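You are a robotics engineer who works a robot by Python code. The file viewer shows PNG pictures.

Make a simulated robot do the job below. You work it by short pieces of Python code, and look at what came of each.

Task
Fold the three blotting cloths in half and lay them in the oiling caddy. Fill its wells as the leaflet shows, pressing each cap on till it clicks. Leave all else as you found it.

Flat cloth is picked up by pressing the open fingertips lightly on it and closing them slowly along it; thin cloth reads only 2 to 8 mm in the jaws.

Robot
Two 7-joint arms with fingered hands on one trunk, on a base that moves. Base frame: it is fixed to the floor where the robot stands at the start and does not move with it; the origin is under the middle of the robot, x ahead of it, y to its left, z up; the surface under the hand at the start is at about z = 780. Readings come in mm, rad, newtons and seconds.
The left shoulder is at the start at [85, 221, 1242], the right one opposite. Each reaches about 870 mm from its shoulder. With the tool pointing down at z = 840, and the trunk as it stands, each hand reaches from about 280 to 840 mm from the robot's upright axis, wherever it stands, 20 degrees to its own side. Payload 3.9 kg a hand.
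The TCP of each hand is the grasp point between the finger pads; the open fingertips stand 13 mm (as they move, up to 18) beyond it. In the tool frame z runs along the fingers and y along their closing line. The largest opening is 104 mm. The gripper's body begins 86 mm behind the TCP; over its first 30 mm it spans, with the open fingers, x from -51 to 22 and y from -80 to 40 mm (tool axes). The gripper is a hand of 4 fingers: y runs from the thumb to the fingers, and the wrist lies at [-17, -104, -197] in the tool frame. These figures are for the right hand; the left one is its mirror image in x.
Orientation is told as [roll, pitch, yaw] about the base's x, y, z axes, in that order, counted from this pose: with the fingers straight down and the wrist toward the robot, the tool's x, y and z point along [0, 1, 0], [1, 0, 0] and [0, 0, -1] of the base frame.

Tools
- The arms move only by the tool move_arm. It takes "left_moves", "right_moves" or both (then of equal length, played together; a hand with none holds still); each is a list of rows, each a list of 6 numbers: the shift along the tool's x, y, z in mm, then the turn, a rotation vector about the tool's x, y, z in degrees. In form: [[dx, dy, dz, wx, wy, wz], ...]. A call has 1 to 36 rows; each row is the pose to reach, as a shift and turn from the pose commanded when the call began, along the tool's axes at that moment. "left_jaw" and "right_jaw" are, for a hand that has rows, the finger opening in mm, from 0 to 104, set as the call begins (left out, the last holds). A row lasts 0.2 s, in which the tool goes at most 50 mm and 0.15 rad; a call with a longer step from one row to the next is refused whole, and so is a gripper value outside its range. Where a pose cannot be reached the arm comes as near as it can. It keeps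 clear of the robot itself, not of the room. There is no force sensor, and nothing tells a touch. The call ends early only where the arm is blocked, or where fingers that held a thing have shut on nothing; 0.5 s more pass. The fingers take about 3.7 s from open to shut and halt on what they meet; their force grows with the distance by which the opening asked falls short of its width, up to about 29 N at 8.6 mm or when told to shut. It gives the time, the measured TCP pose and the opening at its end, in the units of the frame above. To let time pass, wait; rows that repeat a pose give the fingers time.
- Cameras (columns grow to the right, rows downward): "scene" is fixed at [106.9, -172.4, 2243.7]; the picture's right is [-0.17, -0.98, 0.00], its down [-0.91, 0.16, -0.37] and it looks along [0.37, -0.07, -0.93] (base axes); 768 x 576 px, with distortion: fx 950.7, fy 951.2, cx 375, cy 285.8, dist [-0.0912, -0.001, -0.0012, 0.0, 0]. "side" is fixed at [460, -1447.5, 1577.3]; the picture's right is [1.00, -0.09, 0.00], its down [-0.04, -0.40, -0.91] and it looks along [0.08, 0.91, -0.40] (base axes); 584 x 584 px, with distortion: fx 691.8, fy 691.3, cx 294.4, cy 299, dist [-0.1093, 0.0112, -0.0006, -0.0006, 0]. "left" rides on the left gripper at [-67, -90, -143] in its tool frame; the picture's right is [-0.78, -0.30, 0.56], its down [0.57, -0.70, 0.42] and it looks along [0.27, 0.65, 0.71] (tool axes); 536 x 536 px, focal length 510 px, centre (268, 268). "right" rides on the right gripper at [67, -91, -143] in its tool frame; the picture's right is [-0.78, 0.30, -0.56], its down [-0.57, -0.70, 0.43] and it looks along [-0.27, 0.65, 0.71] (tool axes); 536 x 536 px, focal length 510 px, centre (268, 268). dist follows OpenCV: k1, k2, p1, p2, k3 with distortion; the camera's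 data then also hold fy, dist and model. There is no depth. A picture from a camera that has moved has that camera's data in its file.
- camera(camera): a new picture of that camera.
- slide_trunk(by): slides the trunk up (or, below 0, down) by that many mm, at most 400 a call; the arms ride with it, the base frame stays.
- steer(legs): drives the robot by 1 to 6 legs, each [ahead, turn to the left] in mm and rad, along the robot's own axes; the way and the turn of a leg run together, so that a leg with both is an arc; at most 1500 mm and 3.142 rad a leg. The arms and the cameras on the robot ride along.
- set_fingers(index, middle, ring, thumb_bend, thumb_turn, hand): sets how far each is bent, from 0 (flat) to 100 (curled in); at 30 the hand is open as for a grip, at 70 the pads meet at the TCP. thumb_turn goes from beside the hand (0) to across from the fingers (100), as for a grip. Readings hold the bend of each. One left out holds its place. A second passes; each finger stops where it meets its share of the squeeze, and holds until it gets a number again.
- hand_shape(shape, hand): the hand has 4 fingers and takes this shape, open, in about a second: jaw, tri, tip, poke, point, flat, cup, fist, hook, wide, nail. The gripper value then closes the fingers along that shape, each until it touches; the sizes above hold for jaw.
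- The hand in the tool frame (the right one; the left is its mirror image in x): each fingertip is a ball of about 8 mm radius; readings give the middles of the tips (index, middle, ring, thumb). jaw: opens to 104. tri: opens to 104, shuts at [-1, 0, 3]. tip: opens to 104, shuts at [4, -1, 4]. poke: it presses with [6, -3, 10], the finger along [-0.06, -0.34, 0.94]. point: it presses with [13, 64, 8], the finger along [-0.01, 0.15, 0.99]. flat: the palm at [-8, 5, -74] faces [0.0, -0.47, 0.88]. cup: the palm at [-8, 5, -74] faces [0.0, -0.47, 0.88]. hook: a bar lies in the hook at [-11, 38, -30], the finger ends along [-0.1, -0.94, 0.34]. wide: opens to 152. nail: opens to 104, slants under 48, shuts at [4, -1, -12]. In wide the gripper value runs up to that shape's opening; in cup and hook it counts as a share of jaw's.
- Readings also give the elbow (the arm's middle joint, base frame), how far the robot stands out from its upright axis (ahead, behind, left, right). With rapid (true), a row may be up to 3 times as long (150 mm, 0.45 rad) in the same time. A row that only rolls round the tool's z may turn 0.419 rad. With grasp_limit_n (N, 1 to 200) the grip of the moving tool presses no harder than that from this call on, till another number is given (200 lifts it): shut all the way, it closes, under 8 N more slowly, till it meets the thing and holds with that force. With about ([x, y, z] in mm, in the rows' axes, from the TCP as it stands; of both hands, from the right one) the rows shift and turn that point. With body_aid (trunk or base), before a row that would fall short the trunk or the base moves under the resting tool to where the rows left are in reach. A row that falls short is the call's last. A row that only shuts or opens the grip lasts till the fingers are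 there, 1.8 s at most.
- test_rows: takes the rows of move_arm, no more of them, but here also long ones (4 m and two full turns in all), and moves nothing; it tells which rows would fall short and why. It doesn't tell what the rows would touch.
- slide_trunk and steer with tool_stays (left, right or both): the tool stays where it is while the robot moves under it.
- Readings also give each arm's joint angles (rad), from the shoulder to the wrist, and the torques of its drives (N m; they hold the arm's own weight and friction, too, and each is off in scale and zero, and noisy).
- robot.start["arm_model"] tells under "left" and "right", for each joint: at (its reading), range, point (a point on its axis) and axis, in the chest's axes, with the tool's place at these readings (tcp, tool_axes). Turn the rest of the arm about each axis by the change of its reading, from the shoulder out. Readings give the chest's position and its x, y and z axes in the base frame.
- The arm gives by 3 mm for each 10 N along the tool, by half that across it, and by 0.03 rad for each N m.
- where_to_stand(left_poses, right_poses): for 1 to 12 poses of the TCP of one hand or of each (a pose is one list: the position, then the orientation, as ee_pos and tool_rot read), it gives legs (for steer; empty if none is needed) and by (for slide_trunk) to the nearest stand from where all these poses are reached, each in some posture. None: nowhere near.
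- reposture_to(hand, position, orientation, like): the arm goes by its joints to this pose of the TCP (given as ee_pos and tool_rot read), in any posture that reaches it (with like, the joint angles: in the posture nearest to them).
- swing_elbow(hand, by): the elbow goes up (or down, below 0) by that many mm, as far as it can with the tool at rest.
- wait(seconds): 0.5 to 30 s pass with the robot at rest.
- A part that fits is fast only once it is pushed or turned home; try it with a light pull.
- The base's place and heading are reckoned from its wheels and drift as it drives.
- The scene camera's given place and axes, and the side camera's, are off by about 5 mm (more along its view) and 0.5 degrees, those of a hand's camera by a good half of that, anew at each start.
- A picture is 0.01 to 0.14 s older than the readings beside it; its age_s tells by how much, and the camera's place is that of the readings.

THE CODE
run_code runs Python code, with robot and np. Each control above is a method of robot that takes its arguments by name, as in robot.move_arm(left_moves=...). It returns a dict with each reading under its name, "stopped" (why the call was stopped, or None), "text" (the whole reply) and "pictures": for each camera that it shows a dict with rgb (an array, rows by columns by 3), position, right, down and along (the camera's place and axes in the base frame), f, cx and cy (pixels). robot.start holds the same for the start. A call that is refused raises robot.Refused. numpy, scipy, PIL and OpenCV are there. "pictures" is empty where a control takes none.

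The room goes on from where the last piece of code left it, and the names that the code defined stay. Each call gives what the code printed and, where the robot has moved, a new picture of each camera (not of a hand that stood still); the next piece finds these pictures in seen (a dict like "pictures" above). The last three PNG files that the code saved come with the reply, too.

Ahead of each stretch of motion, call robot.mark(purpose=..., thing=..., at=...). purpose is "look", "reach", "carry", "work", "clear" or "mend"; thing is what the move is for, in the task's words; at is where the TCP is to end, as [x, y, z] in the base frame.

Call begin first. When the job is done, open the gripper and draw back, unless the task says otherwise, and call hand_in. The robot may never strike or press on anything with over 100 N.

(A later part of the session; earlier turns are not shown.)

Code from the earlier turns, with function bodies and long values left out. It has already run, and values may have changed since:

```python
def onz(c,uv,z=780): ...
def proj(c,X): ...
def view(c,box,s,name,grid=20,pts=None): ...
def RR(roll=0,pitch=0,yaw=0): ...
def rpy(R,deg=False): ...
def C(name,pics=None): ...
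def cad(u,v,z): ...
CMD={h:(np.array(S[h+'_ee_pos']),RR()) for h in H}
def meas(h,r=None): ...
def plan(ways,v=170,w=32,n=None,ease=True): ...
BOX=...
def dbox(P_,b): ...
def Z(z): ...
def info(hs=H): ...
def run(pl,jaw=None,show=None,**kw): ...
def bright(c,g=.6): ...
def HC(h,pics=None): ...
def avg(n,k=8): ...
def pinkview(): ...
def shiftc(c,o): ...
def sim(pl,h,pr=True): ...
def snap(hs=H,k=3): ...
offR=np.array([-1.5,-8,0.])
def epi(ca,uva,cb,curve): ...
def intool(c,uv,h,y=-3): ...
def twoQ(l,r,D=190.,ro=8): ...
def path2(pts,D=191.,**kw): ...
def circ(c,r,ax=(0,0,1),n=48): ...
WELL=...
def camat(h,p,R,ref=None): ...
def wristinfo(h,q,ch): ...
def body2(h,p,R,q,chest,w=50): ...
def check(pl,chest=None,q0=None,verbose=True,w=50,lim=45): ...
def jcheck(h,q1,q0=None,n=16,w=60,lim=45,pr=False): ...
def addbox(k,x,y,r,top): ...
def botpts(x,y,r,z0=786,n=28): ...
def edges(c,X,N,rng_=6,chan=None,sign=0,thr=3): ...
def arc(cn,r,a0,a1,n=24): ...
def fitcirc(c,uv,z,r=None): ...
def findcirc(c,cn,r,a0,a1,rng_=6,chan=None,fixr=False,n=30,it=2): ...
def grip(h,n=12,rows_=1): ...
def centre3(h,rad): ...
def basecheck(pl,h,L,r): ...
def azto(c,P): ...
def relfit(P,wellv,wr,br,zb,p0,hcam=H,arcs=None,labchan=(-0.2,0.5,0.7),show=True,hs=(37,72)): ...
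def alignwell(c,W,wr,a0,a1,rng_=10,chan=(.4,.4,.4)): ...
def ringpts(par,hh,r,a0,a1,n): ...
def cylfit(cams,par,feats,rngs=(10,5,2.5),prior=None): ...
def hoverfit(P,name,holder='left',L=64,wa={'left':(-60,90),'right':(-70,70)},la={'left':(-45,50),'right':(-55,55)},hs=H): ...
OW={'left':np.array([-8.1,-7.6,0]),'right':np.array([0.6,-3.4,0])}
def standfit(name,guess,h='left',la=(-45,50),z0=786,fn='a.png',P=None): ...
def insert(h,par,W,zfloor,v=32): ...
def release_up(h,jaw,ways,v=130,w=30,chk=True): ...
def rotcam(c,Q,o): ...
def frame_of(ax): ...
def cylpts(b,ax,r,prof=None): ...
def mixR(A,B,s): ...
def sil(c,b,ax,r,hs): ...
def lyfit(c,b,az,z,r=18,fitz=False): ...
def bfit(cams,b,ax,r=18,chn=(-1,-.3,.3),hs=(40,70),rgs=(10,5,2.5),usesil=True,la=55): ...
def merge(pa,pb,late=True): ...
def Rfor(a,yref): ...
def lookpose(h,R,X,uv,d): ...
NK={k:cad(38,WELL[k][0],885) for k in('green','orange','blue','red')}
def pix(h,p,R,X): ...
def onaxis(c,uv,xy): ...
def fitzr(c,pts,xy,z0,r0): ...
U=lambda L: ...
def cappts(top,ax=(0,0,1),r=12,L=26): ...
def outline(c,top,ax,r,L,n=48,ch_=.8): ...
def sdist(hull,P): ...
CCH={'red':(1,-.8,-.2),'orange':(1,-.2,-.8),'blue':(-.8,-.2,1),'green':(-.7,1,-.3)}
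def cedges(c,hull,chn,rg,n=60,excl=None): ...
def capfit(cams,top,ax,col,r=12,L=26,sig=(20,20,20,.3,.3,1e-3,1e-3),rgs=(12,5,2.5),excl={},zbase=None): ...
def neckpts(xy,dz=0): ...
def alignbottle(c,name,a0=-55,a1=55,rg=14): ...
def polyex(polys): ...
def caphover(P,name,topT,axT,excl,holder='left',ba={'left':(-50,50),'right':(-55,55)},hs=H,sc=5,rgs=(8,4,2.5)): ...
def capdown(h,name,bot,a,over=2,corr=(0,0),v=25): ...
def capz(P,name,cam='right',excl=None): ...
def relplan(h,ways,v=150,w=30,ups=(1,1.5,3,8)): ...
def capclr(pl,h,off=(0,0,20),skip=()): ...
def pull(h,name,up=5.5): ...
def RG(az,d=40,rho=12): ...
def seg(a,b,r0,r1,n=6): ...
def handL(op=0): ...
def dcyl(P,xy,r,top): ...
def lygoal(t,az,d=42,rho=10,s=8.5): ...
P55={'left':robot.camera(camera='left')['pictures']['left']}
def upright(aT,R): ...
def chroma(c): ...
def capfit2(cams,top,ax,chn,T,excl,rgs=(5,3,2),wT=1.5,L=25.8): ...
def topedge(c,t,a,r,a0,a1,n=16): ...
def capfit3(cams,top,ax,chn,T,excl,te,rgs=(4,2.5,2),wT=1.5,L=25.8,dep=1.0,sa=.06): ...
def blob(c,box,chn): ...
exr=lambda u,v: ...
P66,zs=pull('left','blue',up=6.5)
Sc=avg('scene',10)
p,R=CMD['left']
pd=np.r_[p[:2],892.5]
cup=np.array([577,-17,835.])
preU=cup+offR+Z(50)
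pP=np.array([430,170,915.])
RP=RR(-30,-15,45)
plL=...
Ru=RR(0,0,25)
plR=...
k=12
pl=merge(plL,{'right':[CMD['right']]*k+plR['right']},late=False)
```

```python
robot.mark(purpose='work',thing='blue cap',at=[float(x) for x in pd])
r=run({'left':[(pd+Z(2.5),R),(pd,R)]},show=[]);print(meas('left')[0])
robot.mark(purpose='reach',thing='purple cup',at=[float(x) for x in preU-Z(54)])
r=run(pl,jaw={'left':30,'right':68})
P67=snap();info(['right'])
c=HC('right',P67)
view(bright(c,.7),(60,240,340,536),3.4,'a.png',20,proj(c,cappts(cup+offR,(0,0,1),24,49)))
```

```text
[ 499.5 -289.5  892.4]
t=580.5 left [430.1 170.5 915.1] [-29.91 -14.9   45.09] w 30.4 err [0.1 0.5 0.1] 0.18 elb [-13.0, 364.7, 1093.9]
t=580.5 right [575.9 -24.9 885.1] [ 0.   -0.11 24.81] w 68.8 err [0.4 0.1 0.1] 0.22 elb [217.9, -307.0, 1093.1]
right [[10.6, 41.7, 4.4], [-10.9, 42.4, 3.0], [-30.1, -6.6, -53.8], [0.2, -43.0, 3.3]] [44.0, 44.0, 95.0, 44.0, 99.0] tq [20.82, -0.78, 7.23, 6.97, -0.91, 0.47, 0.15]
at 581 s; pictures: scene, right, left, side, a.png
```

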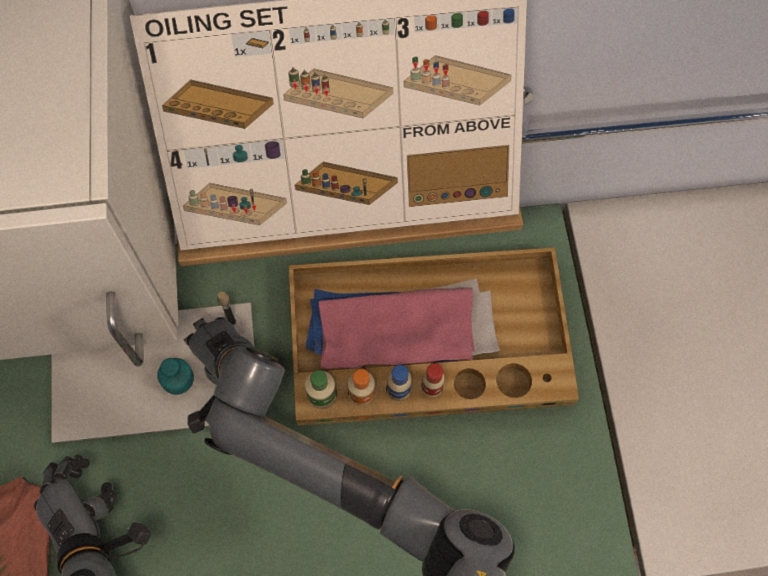

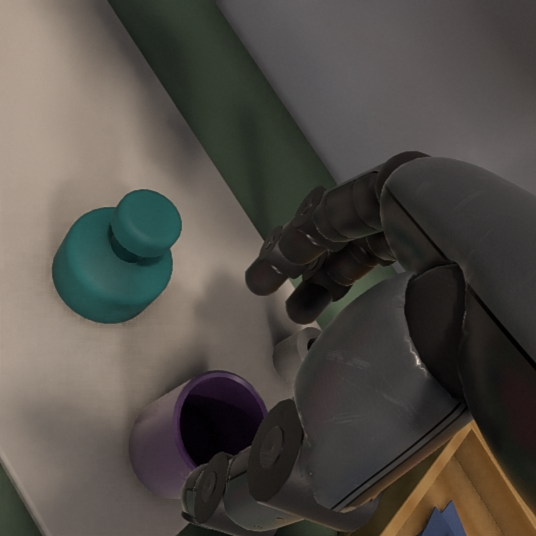

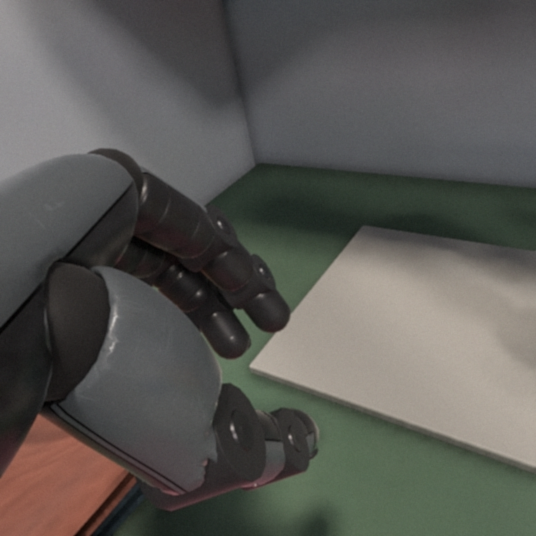

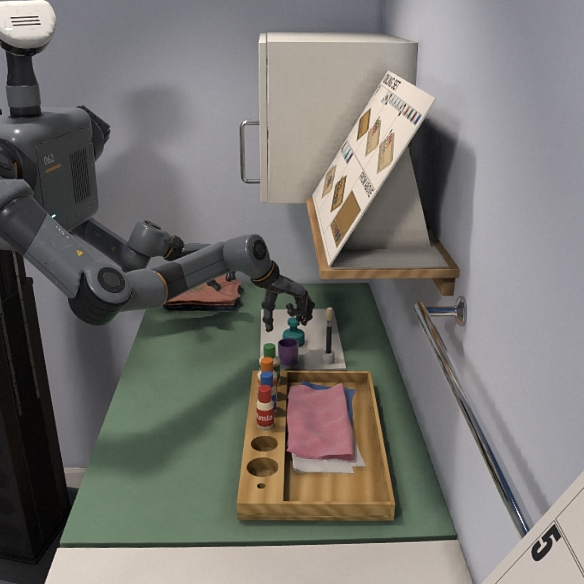

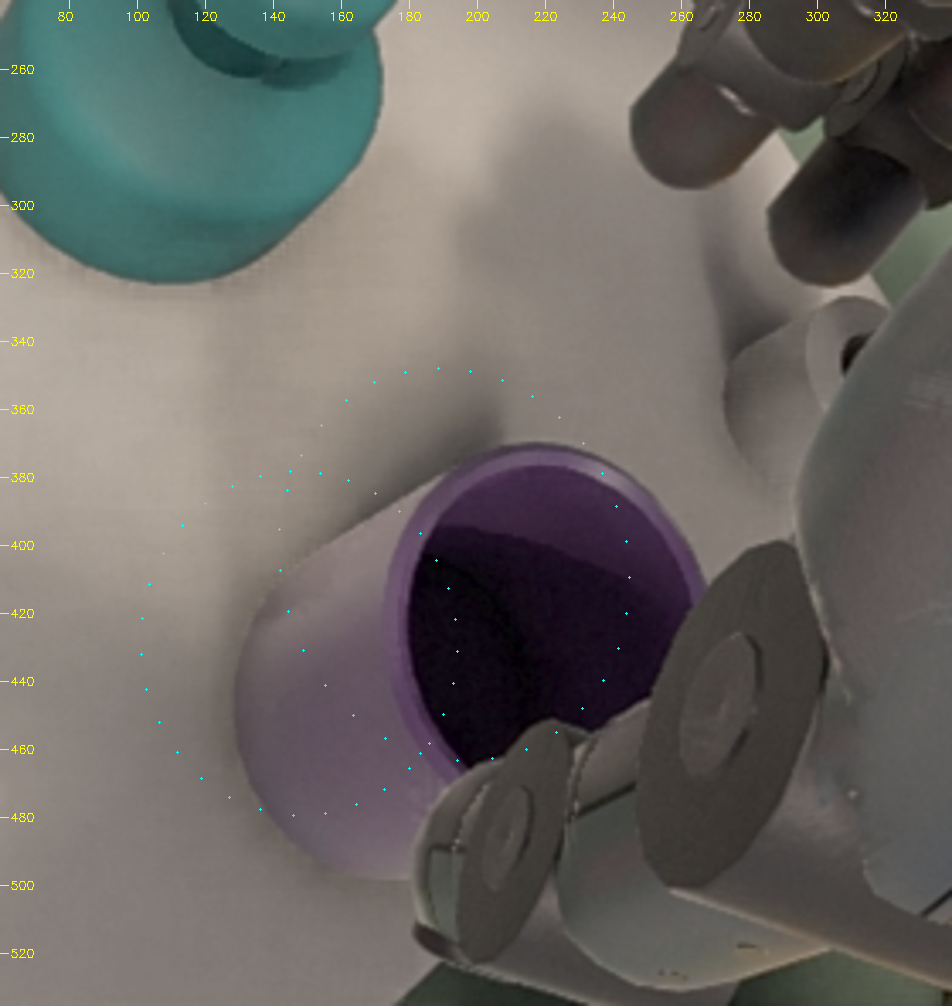

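```python
c=HC('right',P67);cs=C('scene',P66);cd=C('side',P66)
print('scene cup',onz(cs,(232.5,373),835),'teal',onz(cs,(173,369),851))
u0=onz(c,(220,423),835);print(u0)
CCH['purple']=(.1,-1,.9);CCH['teal']=(-1,.5,.5)
exU={'r':polyex([[(178,470),(222,448),(262,408),(300,400),(300,536),(178,536)]])}
t,a,r_,L_,res,Es=capfit({'r':c},u0,(0,0,1),(-.1,-.9,.5),24,49,sig=(20,20,20,.0005,.0005,3,5),zbase=786,excl=exU,rgs=(8,4,2.5));print(t,r_,L_,res)
tU,rU,LU=t,r_,L_
view(bright(c,.7),(110,350,300,520),5,'a.png',20,np.vstack([Es['r'][:,:2],proj(c,cappts(t,a,r_,L_))]))
k0=onz(c,(150,216),851);print(k0)
tb,a,rb,Lb,res,Eb=capfit({'r':c},np.r_[k0[:2],814],(0,0,1),'teal',27,28,sig=(20,20,20,.0005,.0005,3,5),zbase=786,excl={'r':polyex([[(105,180),(190,180),(190,255),(168,255),(105,212)]])},rgs=(10,4,2.5));print(tb,rb,Lb,res)
view(bright(c,.7),(40,170,200,335),6,'b.png',20,np.vstack([Eb['r'][:,:2],proj(c,np.vstack([cappts(tb,a,rb,Lb),cappts(np.r_[tb[:2],846],a,14,11)]))]))
```

```text
scene cup [575.86 -30.01 835.  ] teal [592.16  58.13 851.  ]
[579.27 -38.19 835.  ]
[580.59 -40.05 835.51] 23.937410460949774 49.50896103860932 {'r': 0.16}
[600.15  52.05 851.  ]
[602.73  52.2  811.54] 26.841731880288304 25.54078052662024 {'r': 0.18}
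at 581 s; pictures: a.png, b.png
```

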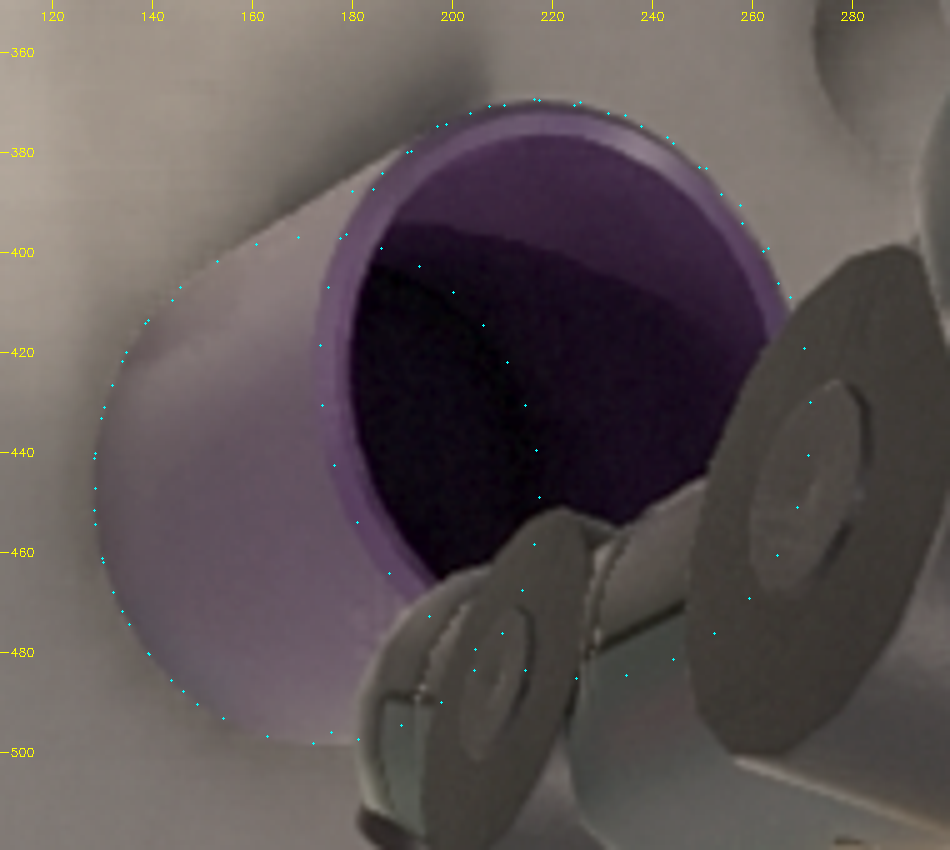

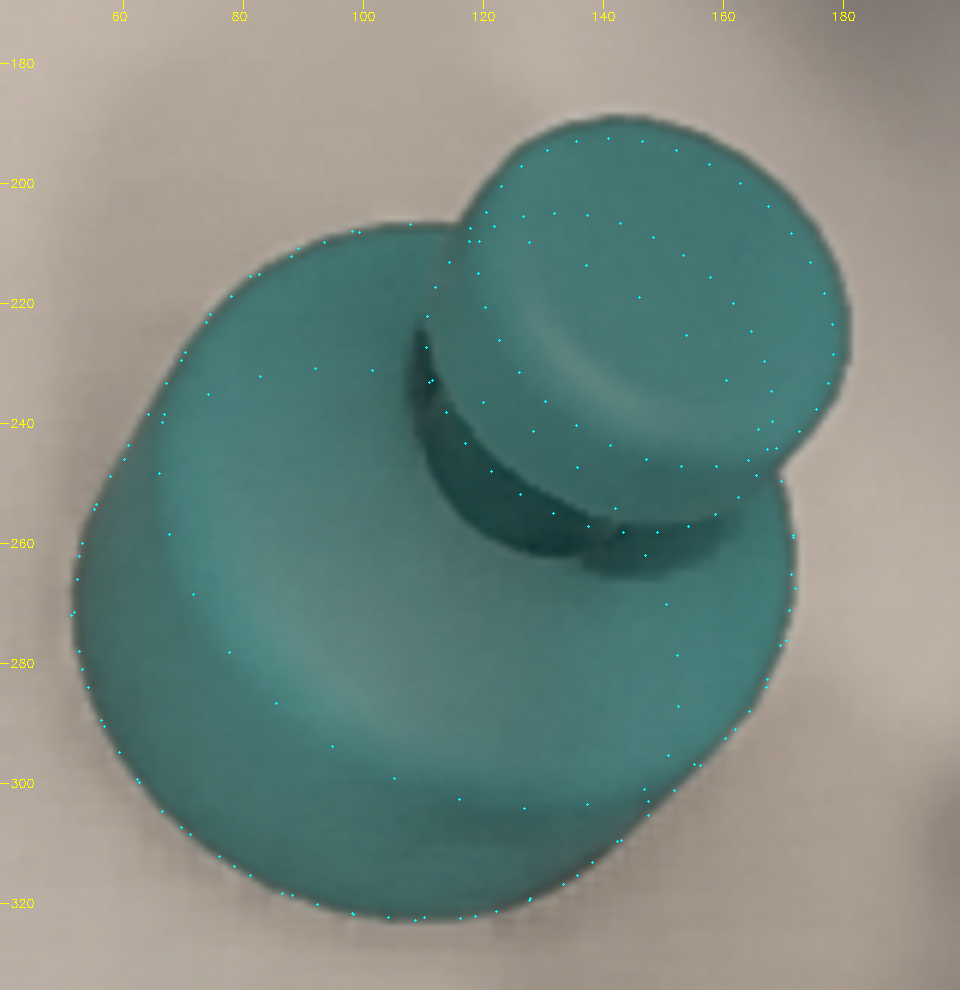

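```python
for k in('cup','teal','tealb'): BOX.pop(k)
addbox('teal',602.7+1.5,52.2+8,14,849);addbox('tealb',602.7+1.5,52.2+8,25,815)
tT_teal=tb.copy()
pm,Rm=meas('right');g=np.r_[tU[:2],830]-Ru@[.3,-.7,0]+(CMD['right'][0]-pm)
robot.mark(purpose='reach',thing='purple cup',at=[float(x) for x in g])
pl=plan({'right':[(g+Z(28),Ru),(g,Ru)]},v=70,w=20);check(pl,w=68)
run(pl)
r=grip('right',10);print(centre3('right',24))
```

```text
right N 7 ikerr 0.1 jm 0.6 q [0.76, 0.19, -1.17, 1.26, 0.45, -0.83, 0.56] elb [ 211. -298. 1084.] ezmax 1093 {'table': (37, 6, 9), 'brush': (11, 3, 14), 'teal': (35, 6, 13), 'tealb': (32, 6, 9)}
arm-arm (123, 0)
t=582.2 right [581.3 -40.6 830.1] [ 0.   -0.23 24.81] w 68.8 err [ 0.35 -0.47  0.2 ] 0.3 elb [211.8, -300.0, 1085.9]
t=584.3 right [581.2 -40.4 830.3] [ 0.11 -0.23 24.81] w 38.8 err [ 0.25 -0.27  0.4 ] 0.32 elb [211.8, -300.0, 1085.9]
right [[8.2, 25.8, 4.2], [-11.2, 24.2, 4.3], [-30.2, -7.0, -60.0], [0.2, -31.5, 2.8]] [56.0, 57.0, 99.0, 54.0, 100.0] tq [21.6, -1.44, 7.08, 6.35, -0.8, 0.43, 0.17]
[ 0.8 -2.4 29.1]
at 584 s; pictures: scene, right, side
```

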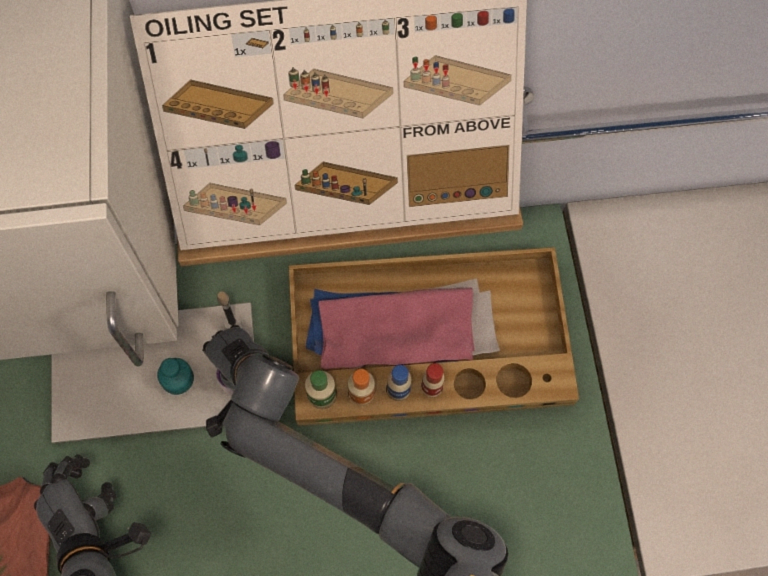

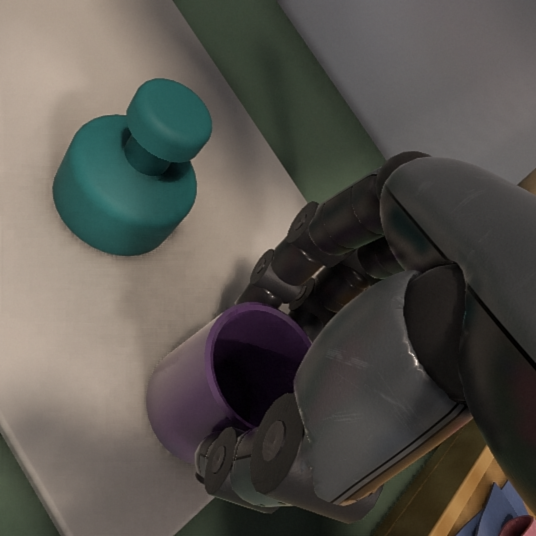

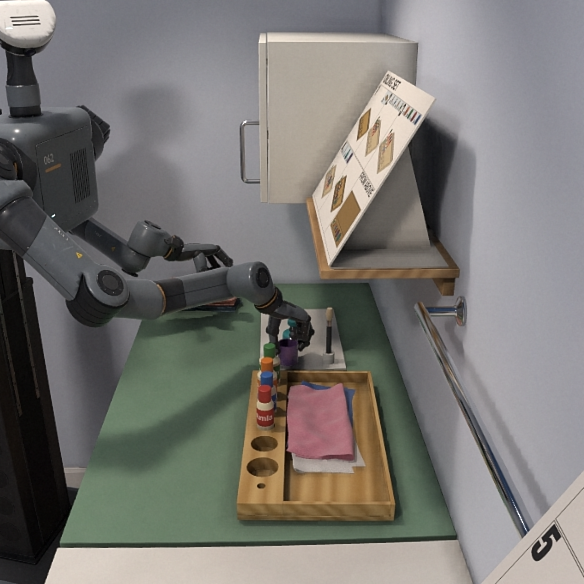

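```python
c=HC('right',seen)
EXR=[[(190,440),(215,425),(258,420),(290,385),(296,355),(330,310),(360,310),(360,536),(190,536)]]
t,a,r_,L_,res,Es=capfit({'r':c},tU,(0,0,1),(-.1,-.9,.5),24,49.5,sig=(20,20,20,.03,.03,.05,.2),zbase=786.2,excl={'r':polyex(EXR)},rgs=(8,4,2.5))
p,R=meas('right');uT=R.T@(t-p);uA=R.T@a;print(t,np.degrees(a[:2]),r_,L_,res,uT,uA)
view(bright(c,.7),(130,280,330,480),4.5,'a.png',20,np.vstack([Es['r'][:,:2],proj(c,cappts(t,a,r_,L_))]))
Wp=cad(38,WELL['purple'][0],816.5)
p0,R0c=CMD['right'];Rb=upright(uA,RR(0,0,12));bT=uT-uA*49.5
hv=Wp+[0,-9.5,8]-Rb@bT;print(hv,rpy(Rb,True))
pl=plan({'right':[(p0+[-4,-2,45],R0c),(np.array([520,-120,958.]),mixR(R0c,Rb,.3)),(np.array([492,-320,962.]),mixR(R0c,Rb,.8)),(hv+[-2,-4,45],Rb),(hv,Rb)]},v=170,w=30)
check(pl,w=48)
def objclr(pl,h,pts,r,skip=('table',)): return sorted((round(float(min(dbox(np.array([p+R@np.array(o)-offR for o in pts]),BOX[k]).min() for p,R in pl[h]))-r),k) for k in BOX if k not in skip)[:6]
print(objclr(pl,'right',[bT+24*np.array([np.cos(x),np.sin(x),0]) for x in np.linspace(0,6.28,12)],0))
```

```text
[580.54 -41.67 835.72] [ 1.8  -0.94] 23.997925324954473 49.52316528270105 {'r': 0.42} [-0.86 -1.11 -5.43] [-0.03  0.03 -1.  ]
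[ 504.35 -399.53  868.58] [-1.5  -1.46 12.02]
right N 18 ikerr 0.3 jm 0.45 q [0.41, 0.97, -0.78, 1.72, 0.8, -0.72, 0.26] elb [  58. -477. 1134.] ezmax 1161 {'caddy': (39, 17, 11), 'brush': (19, 0, 14), 'w_red': (21, 17, 9), 'wn_red': (25, 17, 9), 'teal': (43, 0, 13), 'tealb': (41, 0, 9)}
arm-arm (130, 2)
[(3, 'wn_red'), (7, 'caddy'), (14, 'wn_gr'), (16, 'wn_or'), (17, 'wn_bl'), (22, 'w_red')]
at 584 s; pictures: a.png
```

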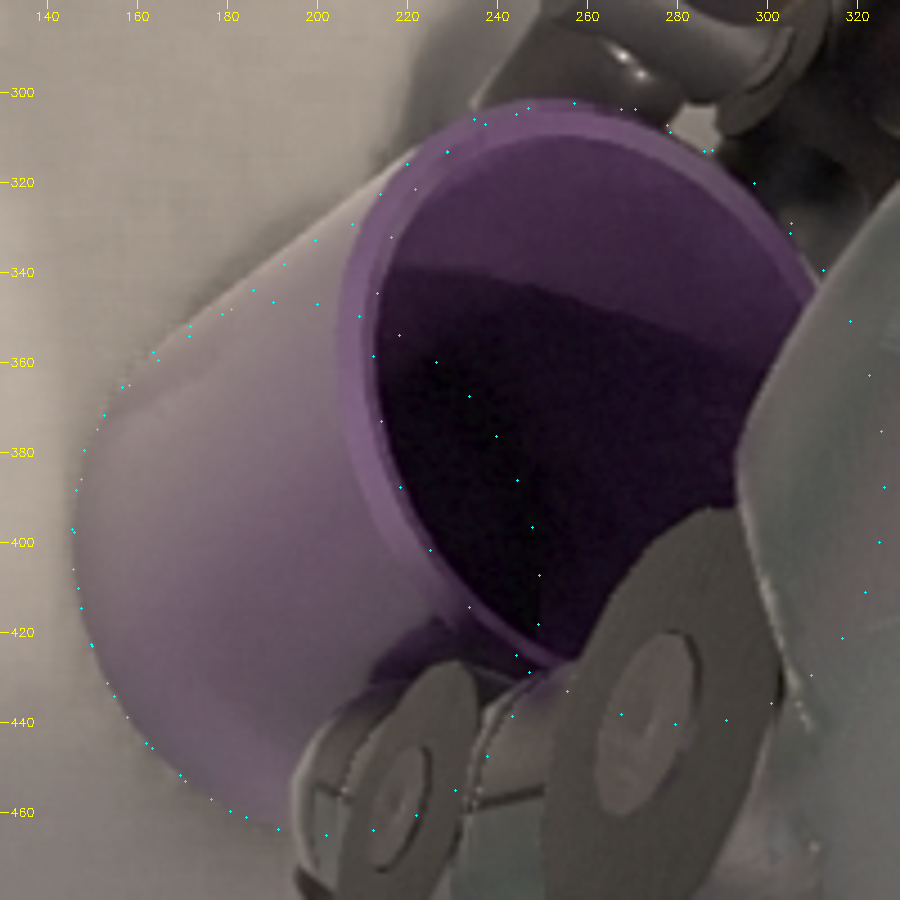

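```python
c67=HC('right',P67);a_=azto(c67,tU)
cn,ri,e,E=findcirc(c67,tU,21.5,a_-200,a_+10,4,chan=(.4,.3,.4));print(cn,ri,e)
def cupfit(cams,b,prior,nm='r',extra=[]):
    feats=[(nm,49.5,ri,-200,30,(.4,.3,.4)),(nm,0.3,24,-65,40,(.2,.9,-.5))]+extra
    return cylfit(cams,np.r_[b,0,0],feats,rngs=(6,3,2),prior=prior)
par,res,E=cupfit({'r':c67},tU-Z(49.5),[20,20,.2,.3,.3]);print(par[:3],np.degrees(par[3:]),res)
par,res,E=cupfit({'r':c},tU-Z(49.5),[20,20,.2,.3,.3]);print(par[:3],np.degrees(par[3:]),res)
view(bright(c,.7),(130,280,330,480),4.5,'a.png',20,np.vstack([E['r'],proj(c,np.vstack([ringpts(par,49.5,24,0,360,40),ringpts(par,0,24,0,360,40)]))]))
a=np.r_[par[3:],1];a/=np.linalg.norm(a);bT=R.T@(par[:3]-p);uA=R.T@a;print(bT,uA,bT+uA*40)
```

```text
[580.09 -39.96 835.51] 20.91085472761455 0.05874469094175261
[580.55 -40.23 786.  ] [-0.51  0.24] [0.17 0.14]
[579.39 -40.86 785.99] [-0.66  0.74] [0.16 0.11]
[ 0.25 -2.01 44.3 ] [ 0.02 -0.   -1.  ] [ 0.99 -2.05  4.31]
at 584 s; pictures: a.png
```

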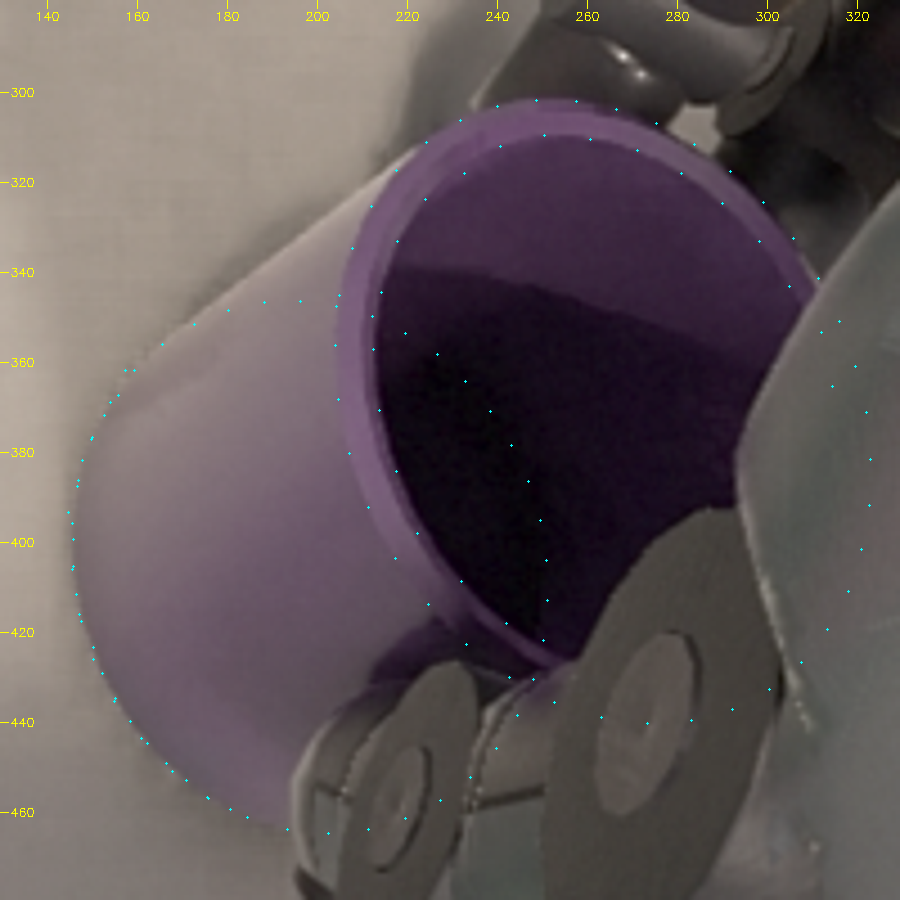

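```python
uA=np.array([.008,0,-1.]);Rb=upright(uA,RR(0,0,12))
hv=Wp+[0,-9.5,8]-Rb@bT
pl=plan({'right':[(p0+[-4,-2,45],R0c),(np.array([520,-120,964.]),mixR(R0c,Rb,.3)),(np.array([494,-345,966.]),mixR(R0c,Rb,.85)),(hv+[-2,-8,55],Rb),(hv,Rb)]},v=170,w=30)
check(pl,w=48)
cl_=objclr(pl,'right',[bT-[0,0,hh]+24*np.array([np.cos(x),np.sin(x),0]) for x in np.linspace(0,6.28,12) for hh in(0,20)],0);print(cl_)
assert all(d>=10 for d,k in cl_ if k!='caddy')
THING='purple cup'
robot.mark(purpose='carry',thing=THING,at=[float(x) for x in hv-Z(34)])
r=run(pl);info(['right'])
P68=snap(('right',),k=10)
view(bright(HC('right',P68),.7),(100,260,360,536),3.6,'a.png',20)
view(bright(C('side',P68),.7),(230,400,300,480),12,'b.png',10)
```

```text
right N 18 ikerr 0.2 jm 0.47 q [0.43, 0.95, -0.76, 1.7, 0.88, -0.76, 0.21] elb [  64. -475. 1133.] ezmax 1165 {'caddy': (39, 17, 10), 'brush': (19, 0, 14), 'w_red': (23, 17, 9), 'wn_red': (27, 17, 9), 'teal': (43, 0, 13), 'tealb': (41, 0, 9)}
arm-arm (130, 2)
[(7, 'caddy'), (12, 'wn_red'), (19, 'wn_gr'), (20, 'wn_bl'), (20, 'wn_or'), (23, 'w_red')]
t=588.4 right [ 505.1 -400.8  868.9] [ 0.52 -0.17 11.97] w 38.8 err [-0.27 -0.13  0.1 ] 0.18 elb [62.1, -476.0, 1132.1]
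right [[8.2, 25.8, 4.2], [-11.2, 24.2, 4.3], [-29.7, -4.7, -63.9], [0.2, -31.5, 2.8]] [56.0, 57.0, 100.0, 54.0, 100.0] tq [18.91, 7.27, 9.62, 5.03, -0.76, 0.56, 0.15]
at 588 s; pictures: scene, right, side, a.png, b.png
```

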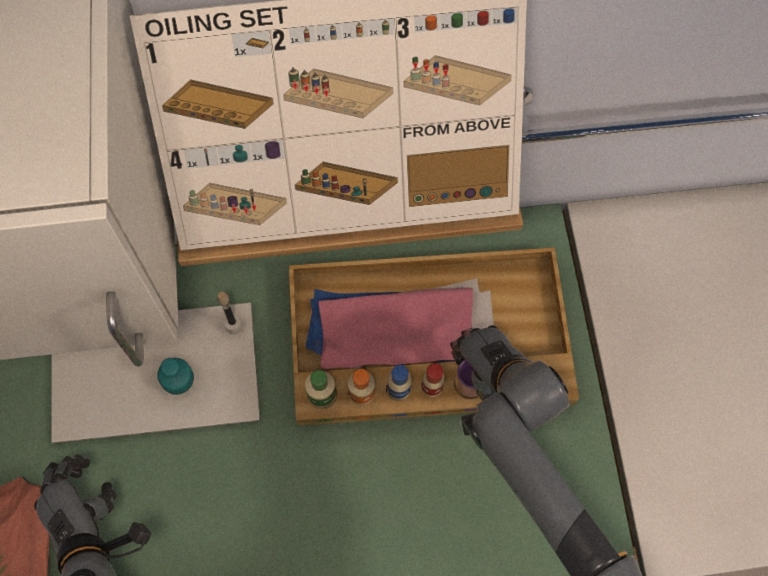

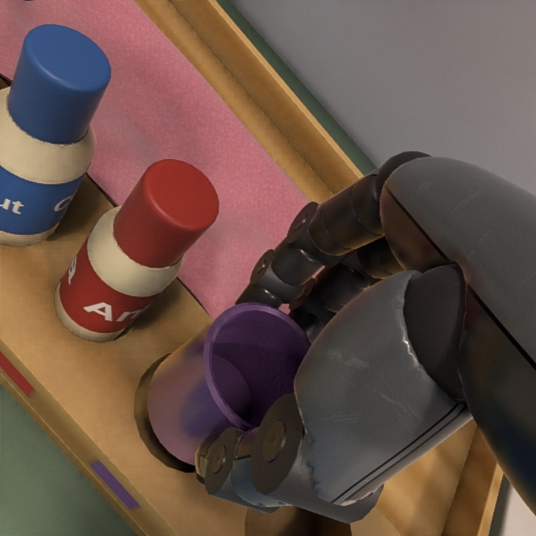

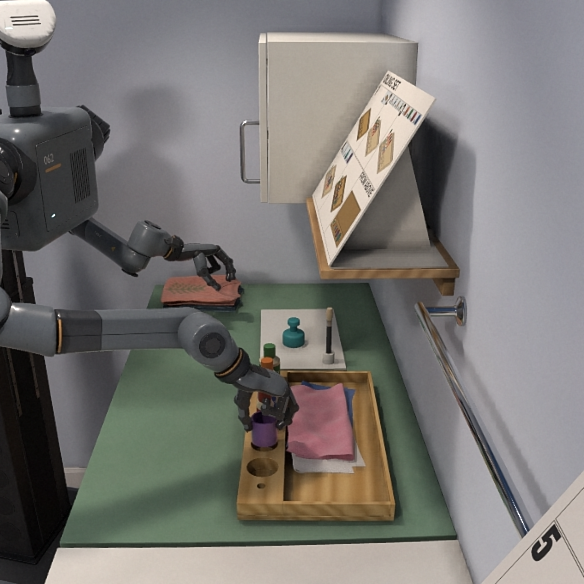

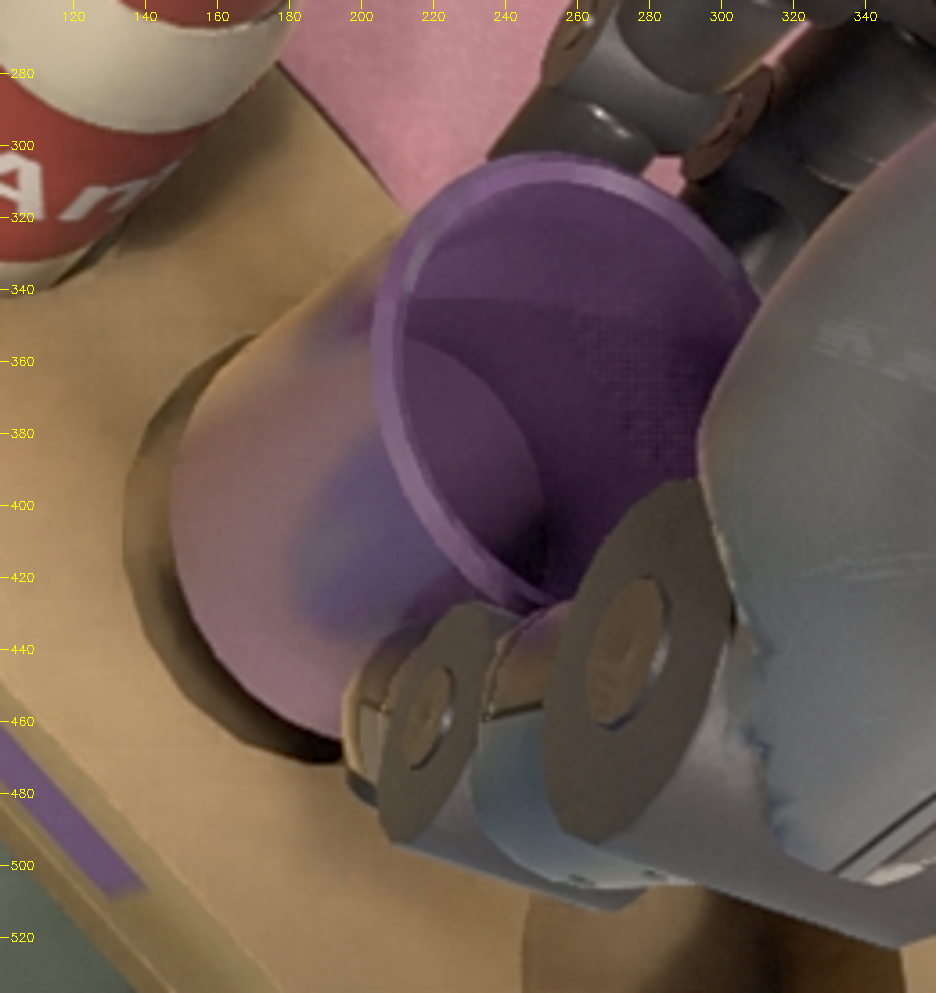

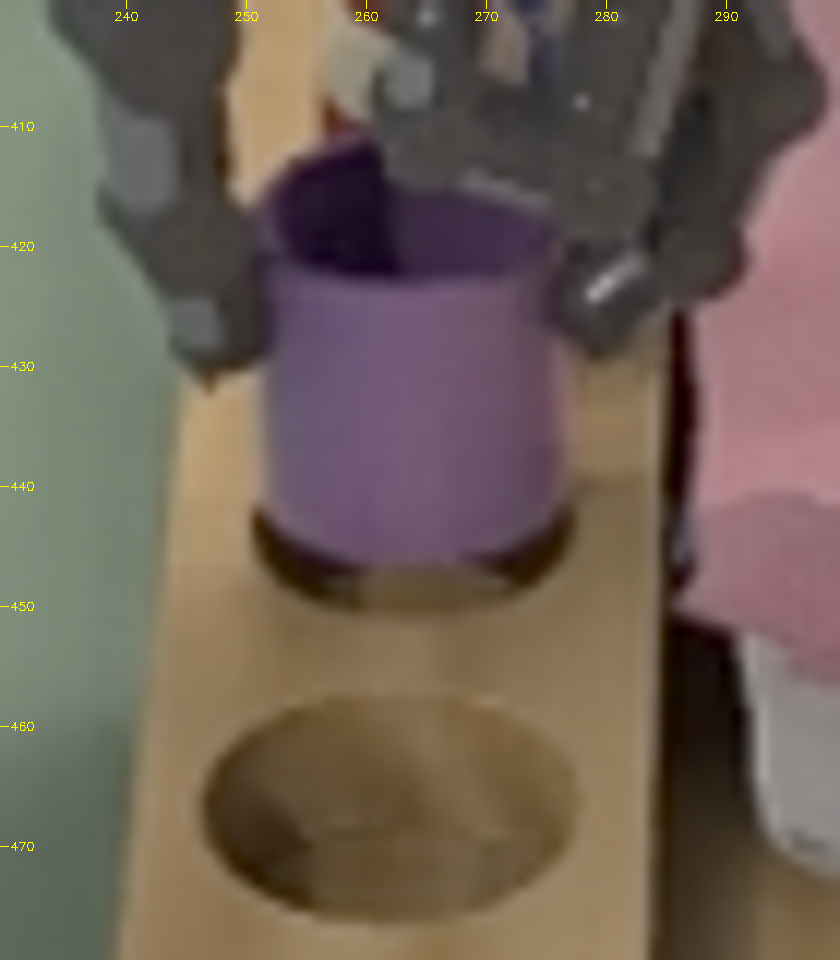

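```python
OW['right']=np.array([0,-9.5,0.])
cR,d,e,EW=alignwell(shiftc(HC('right',P68),OW['right']),Wp,25,-70,55);OW['right']=OW['right']+d;print(OW['right'],e)
cS,d,e,EWs=alignwell(C('side',P68),Wp,25,-80,80,rng_=3);print(d,e)
p,R=meas('right');b=p+R@bT-OW['right'];print('by grasp',b-Wp)
par,res,E=cylfit({'r':cR,'s':cS},np.r_[b,0,0],[('r',49.5,ri,-200,30,(.4,.3,.4)),('r',.3,24,-45,45,(-.2,-.2,-.7)),('s',.3,24,-60,60,(-.1,.1,-1)),('s',49.5,ri,-60,60,(.4,.3,.4))],rngs=(4,2.5,2),prior=[3,3,3,.02,.02])
print('fit',par[:3]-Wp,np.degrees(par[3:]),res)
view(bright(cR,.7),(110,280,330,490),4.3,'a.png',20,np.vstack([E['r'],EW,proj(cR,ringpts(par,0,24,0,360,40))]))
view(bright(cS,.7),(240,405,290,460),16,'b.png',10,np.vstack([E['s'],EWs]))
```

```text
[-0.62 -9.66  0.  ] 0.09743146018118054
[0.09 0.68 0.  ] 0.02642082117507627
by grasp [0.47 0.11 8.1 ]
fit [ 0.67 -0.96  8.48] [-0.68  1.61] [0.15 0.07 0.21 0.34]
at 588 s; pictures: a.png, b.png
```

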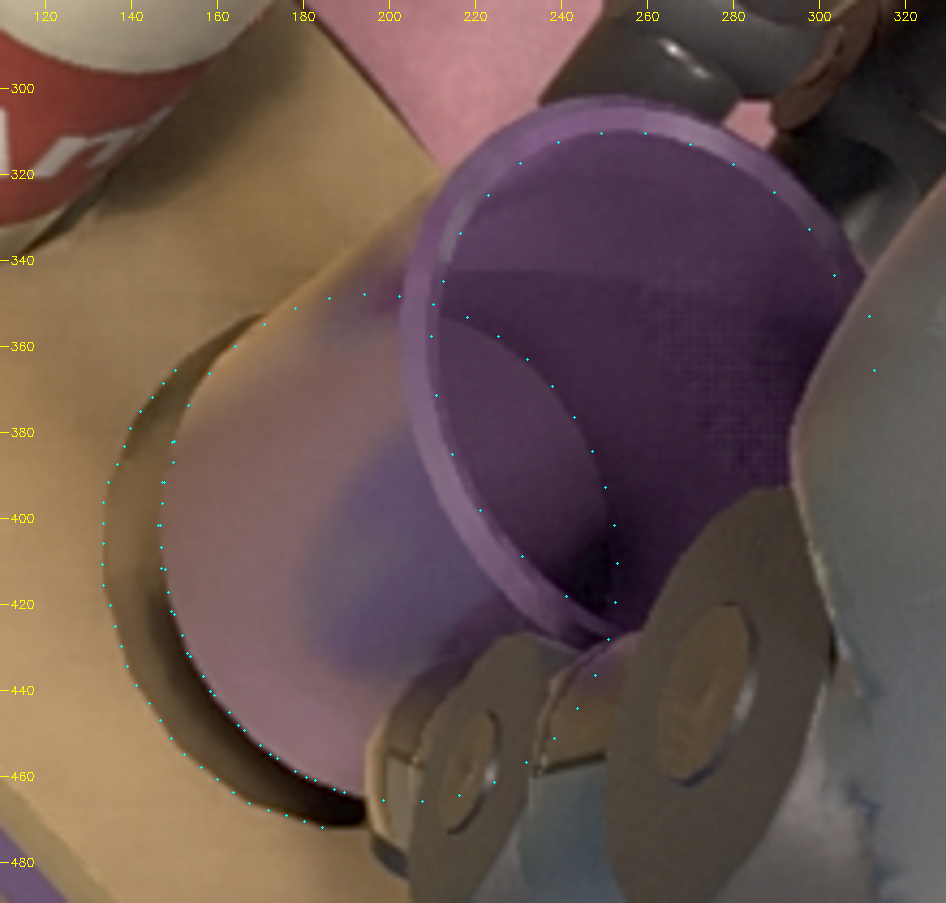

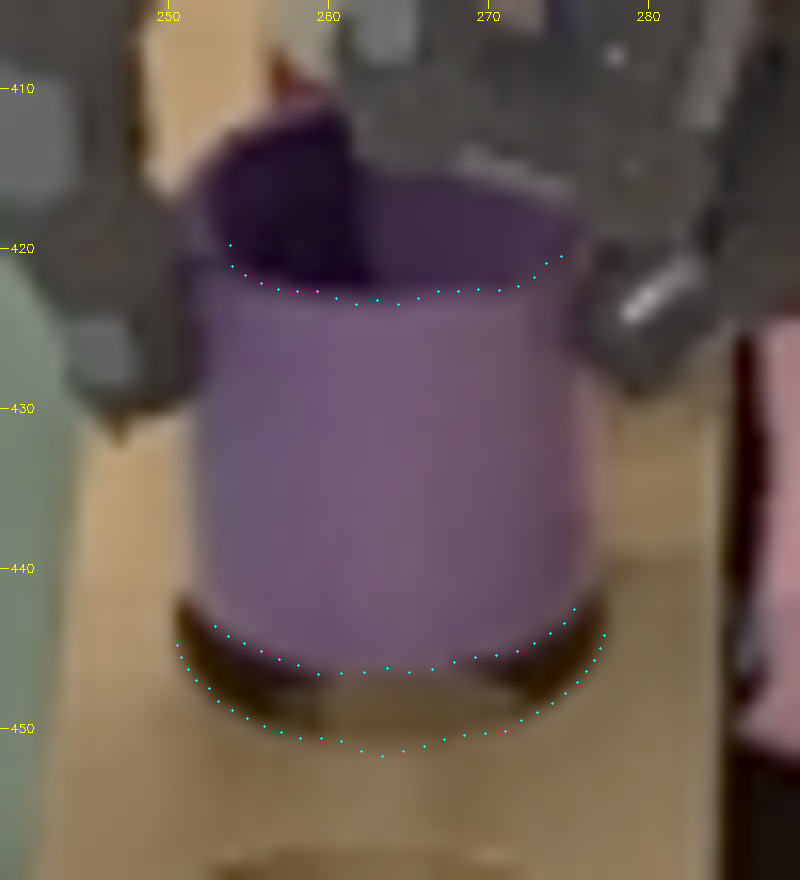

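```python
par[3:]=np.radians([-.3,1.3])
e=insert('right',par,Wp,833.5);print(e)
```

```text
t=590.5 right [ 505.1 -401.2  835.3] [ 1.49 -0.29 11.97] w 38.8 err [ 0.17 -0.49  1.8 ] 0.43 elb [66.9, -465.9, 1120.0]
right [[8.2, 25.8, 4.2], [-11.2, 24.2, 4.3], [-29.7, -4.7, -63.9], [0.2, -31.5, 2.8]] [56.0, 58.0, 100.0, 54.0, 100.0] tq [17.76, 6.4, 7.72, 4.21, -0.51, 0.34, 0.11]
1.7999999999999545
at 591 s; pictures: scene, right, side
```

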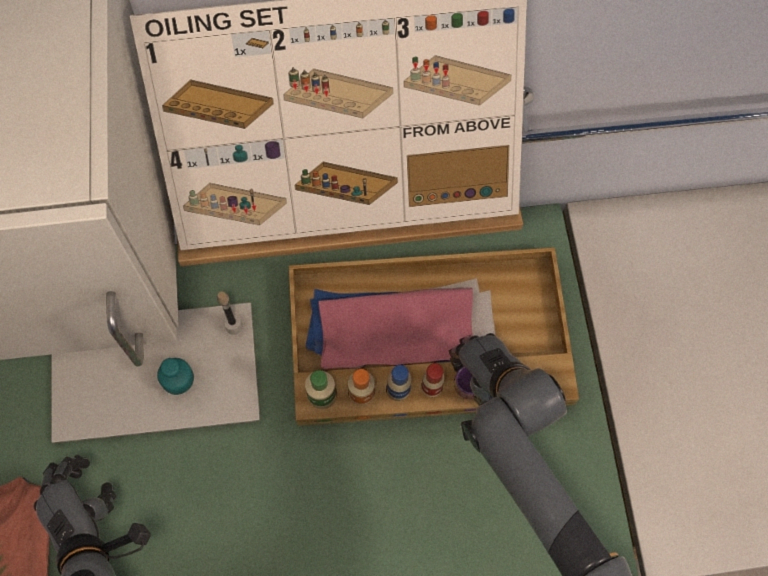

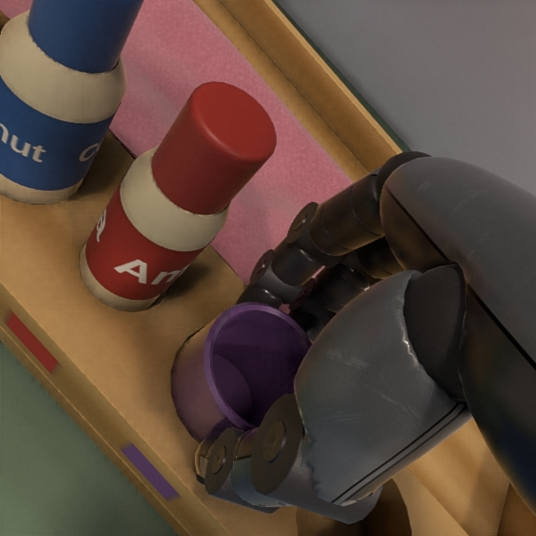

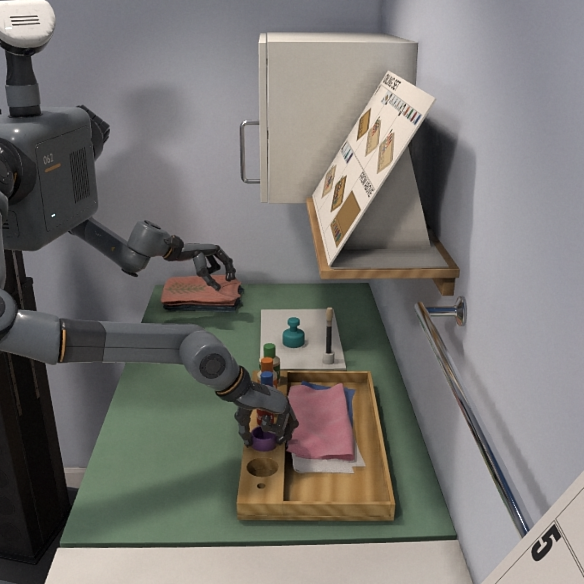

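```python
addbox('w_cup',*Wp[:2],21,841)
p0,R0c=CMD['right'];Rt=RR(0,0,28);preT=np.r_[tT_teal[:2],888]
pl=relplan('right',[(p0+[0,-3,55],R0c),(np.array([490,-375,935.]),mixR(R0c,Rt,.1)),(np.array([500,-170,940.]),mixR(R0c,Rt,.5)),(np.array([565,-5,905.]),mixR(R0c,Rt,.9)),(preT,Rt)],v=180,w=30,ups=(1.5,2.5,4,10))
check(pl,w=54)
CMD['right']=(preT,Rt);o=check(pl,verbose=False);check(plan({'right':[(preT-Z(44),Rt)]}),q0=o,w=54);CMD['right']=(p0,R0c)
```

```text
right N 20 ikerr 0.2 jm 0.37 q [0.93, -0.03, -1.16, 1.1, 0.51, -0.9, 0.56] elb [ 249. -233. 1117.] ezmax 1156 {'cabinet': (32, 18, 16), 'table': (42, 0, 10), 'caddy': (5, 0, 10), 'w_red': (23, 0, 9), 'wn_red': (22, 5, 9), 'wn_or': (26, 10, 10), 'wn_gr': (26, 12, 10), 'wn_bl': (25, 8, 9), 'teal': (30, 19, 9), 'w_cup': (0, 0, 11)}
arm-arm (98, 18)
right N 4 ikerr 0.1 jm 0.32 q [0.91, -0.09, -1.2, 0.94, 0.5, -0.78, 0.55] elb [ 243. -216. 1111.] ezmax 1116 {'cabinet': (40, 0, 16), 'teal': (7, 2, 11), 'tealb': (17, 3, 9)}
arm-arm (98, 1)
at 591 s; pictures: none, as the robot has not moved
```

```python
robot.mark(purpose='reach',thing='teal piece',at=[float(x) for x in preT-Z(43)])
r=run(pl,jaw=54)
P69=snap(('right',));c=HC('right',P69);info(['right'])
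view(bright(c,.7),(100,300,330,536),4,'a.png',20,proj(c,np.vstack([cappts(tT_teal,(0,0,1),27,25.5),cappts(np.r_[tT_teal[:2],848],(0,0,1),14.5,12)])))
```

```text
t=595.0 right [602.1  52.8 888. ] [-0.11 -0.11 28.25] w 53.9 err [-0.63  0.6   0.  ] 0.3 elb [248.0, -234.1, 1114.0]
right [[9.9, 33.6, 4.0], [-10.5, 34.9, 4.4], [-28.9, -7.0, -54.0], [0.3, -35.7, 3.2]] [50.0, 49.0, 95.0, 49.0, 100.0] tq [21.7, -2.01, 6.5, 6.34, -0.86, 0.49, 0.15]
at 595 s; pictures: scene, right, side, a.png
```

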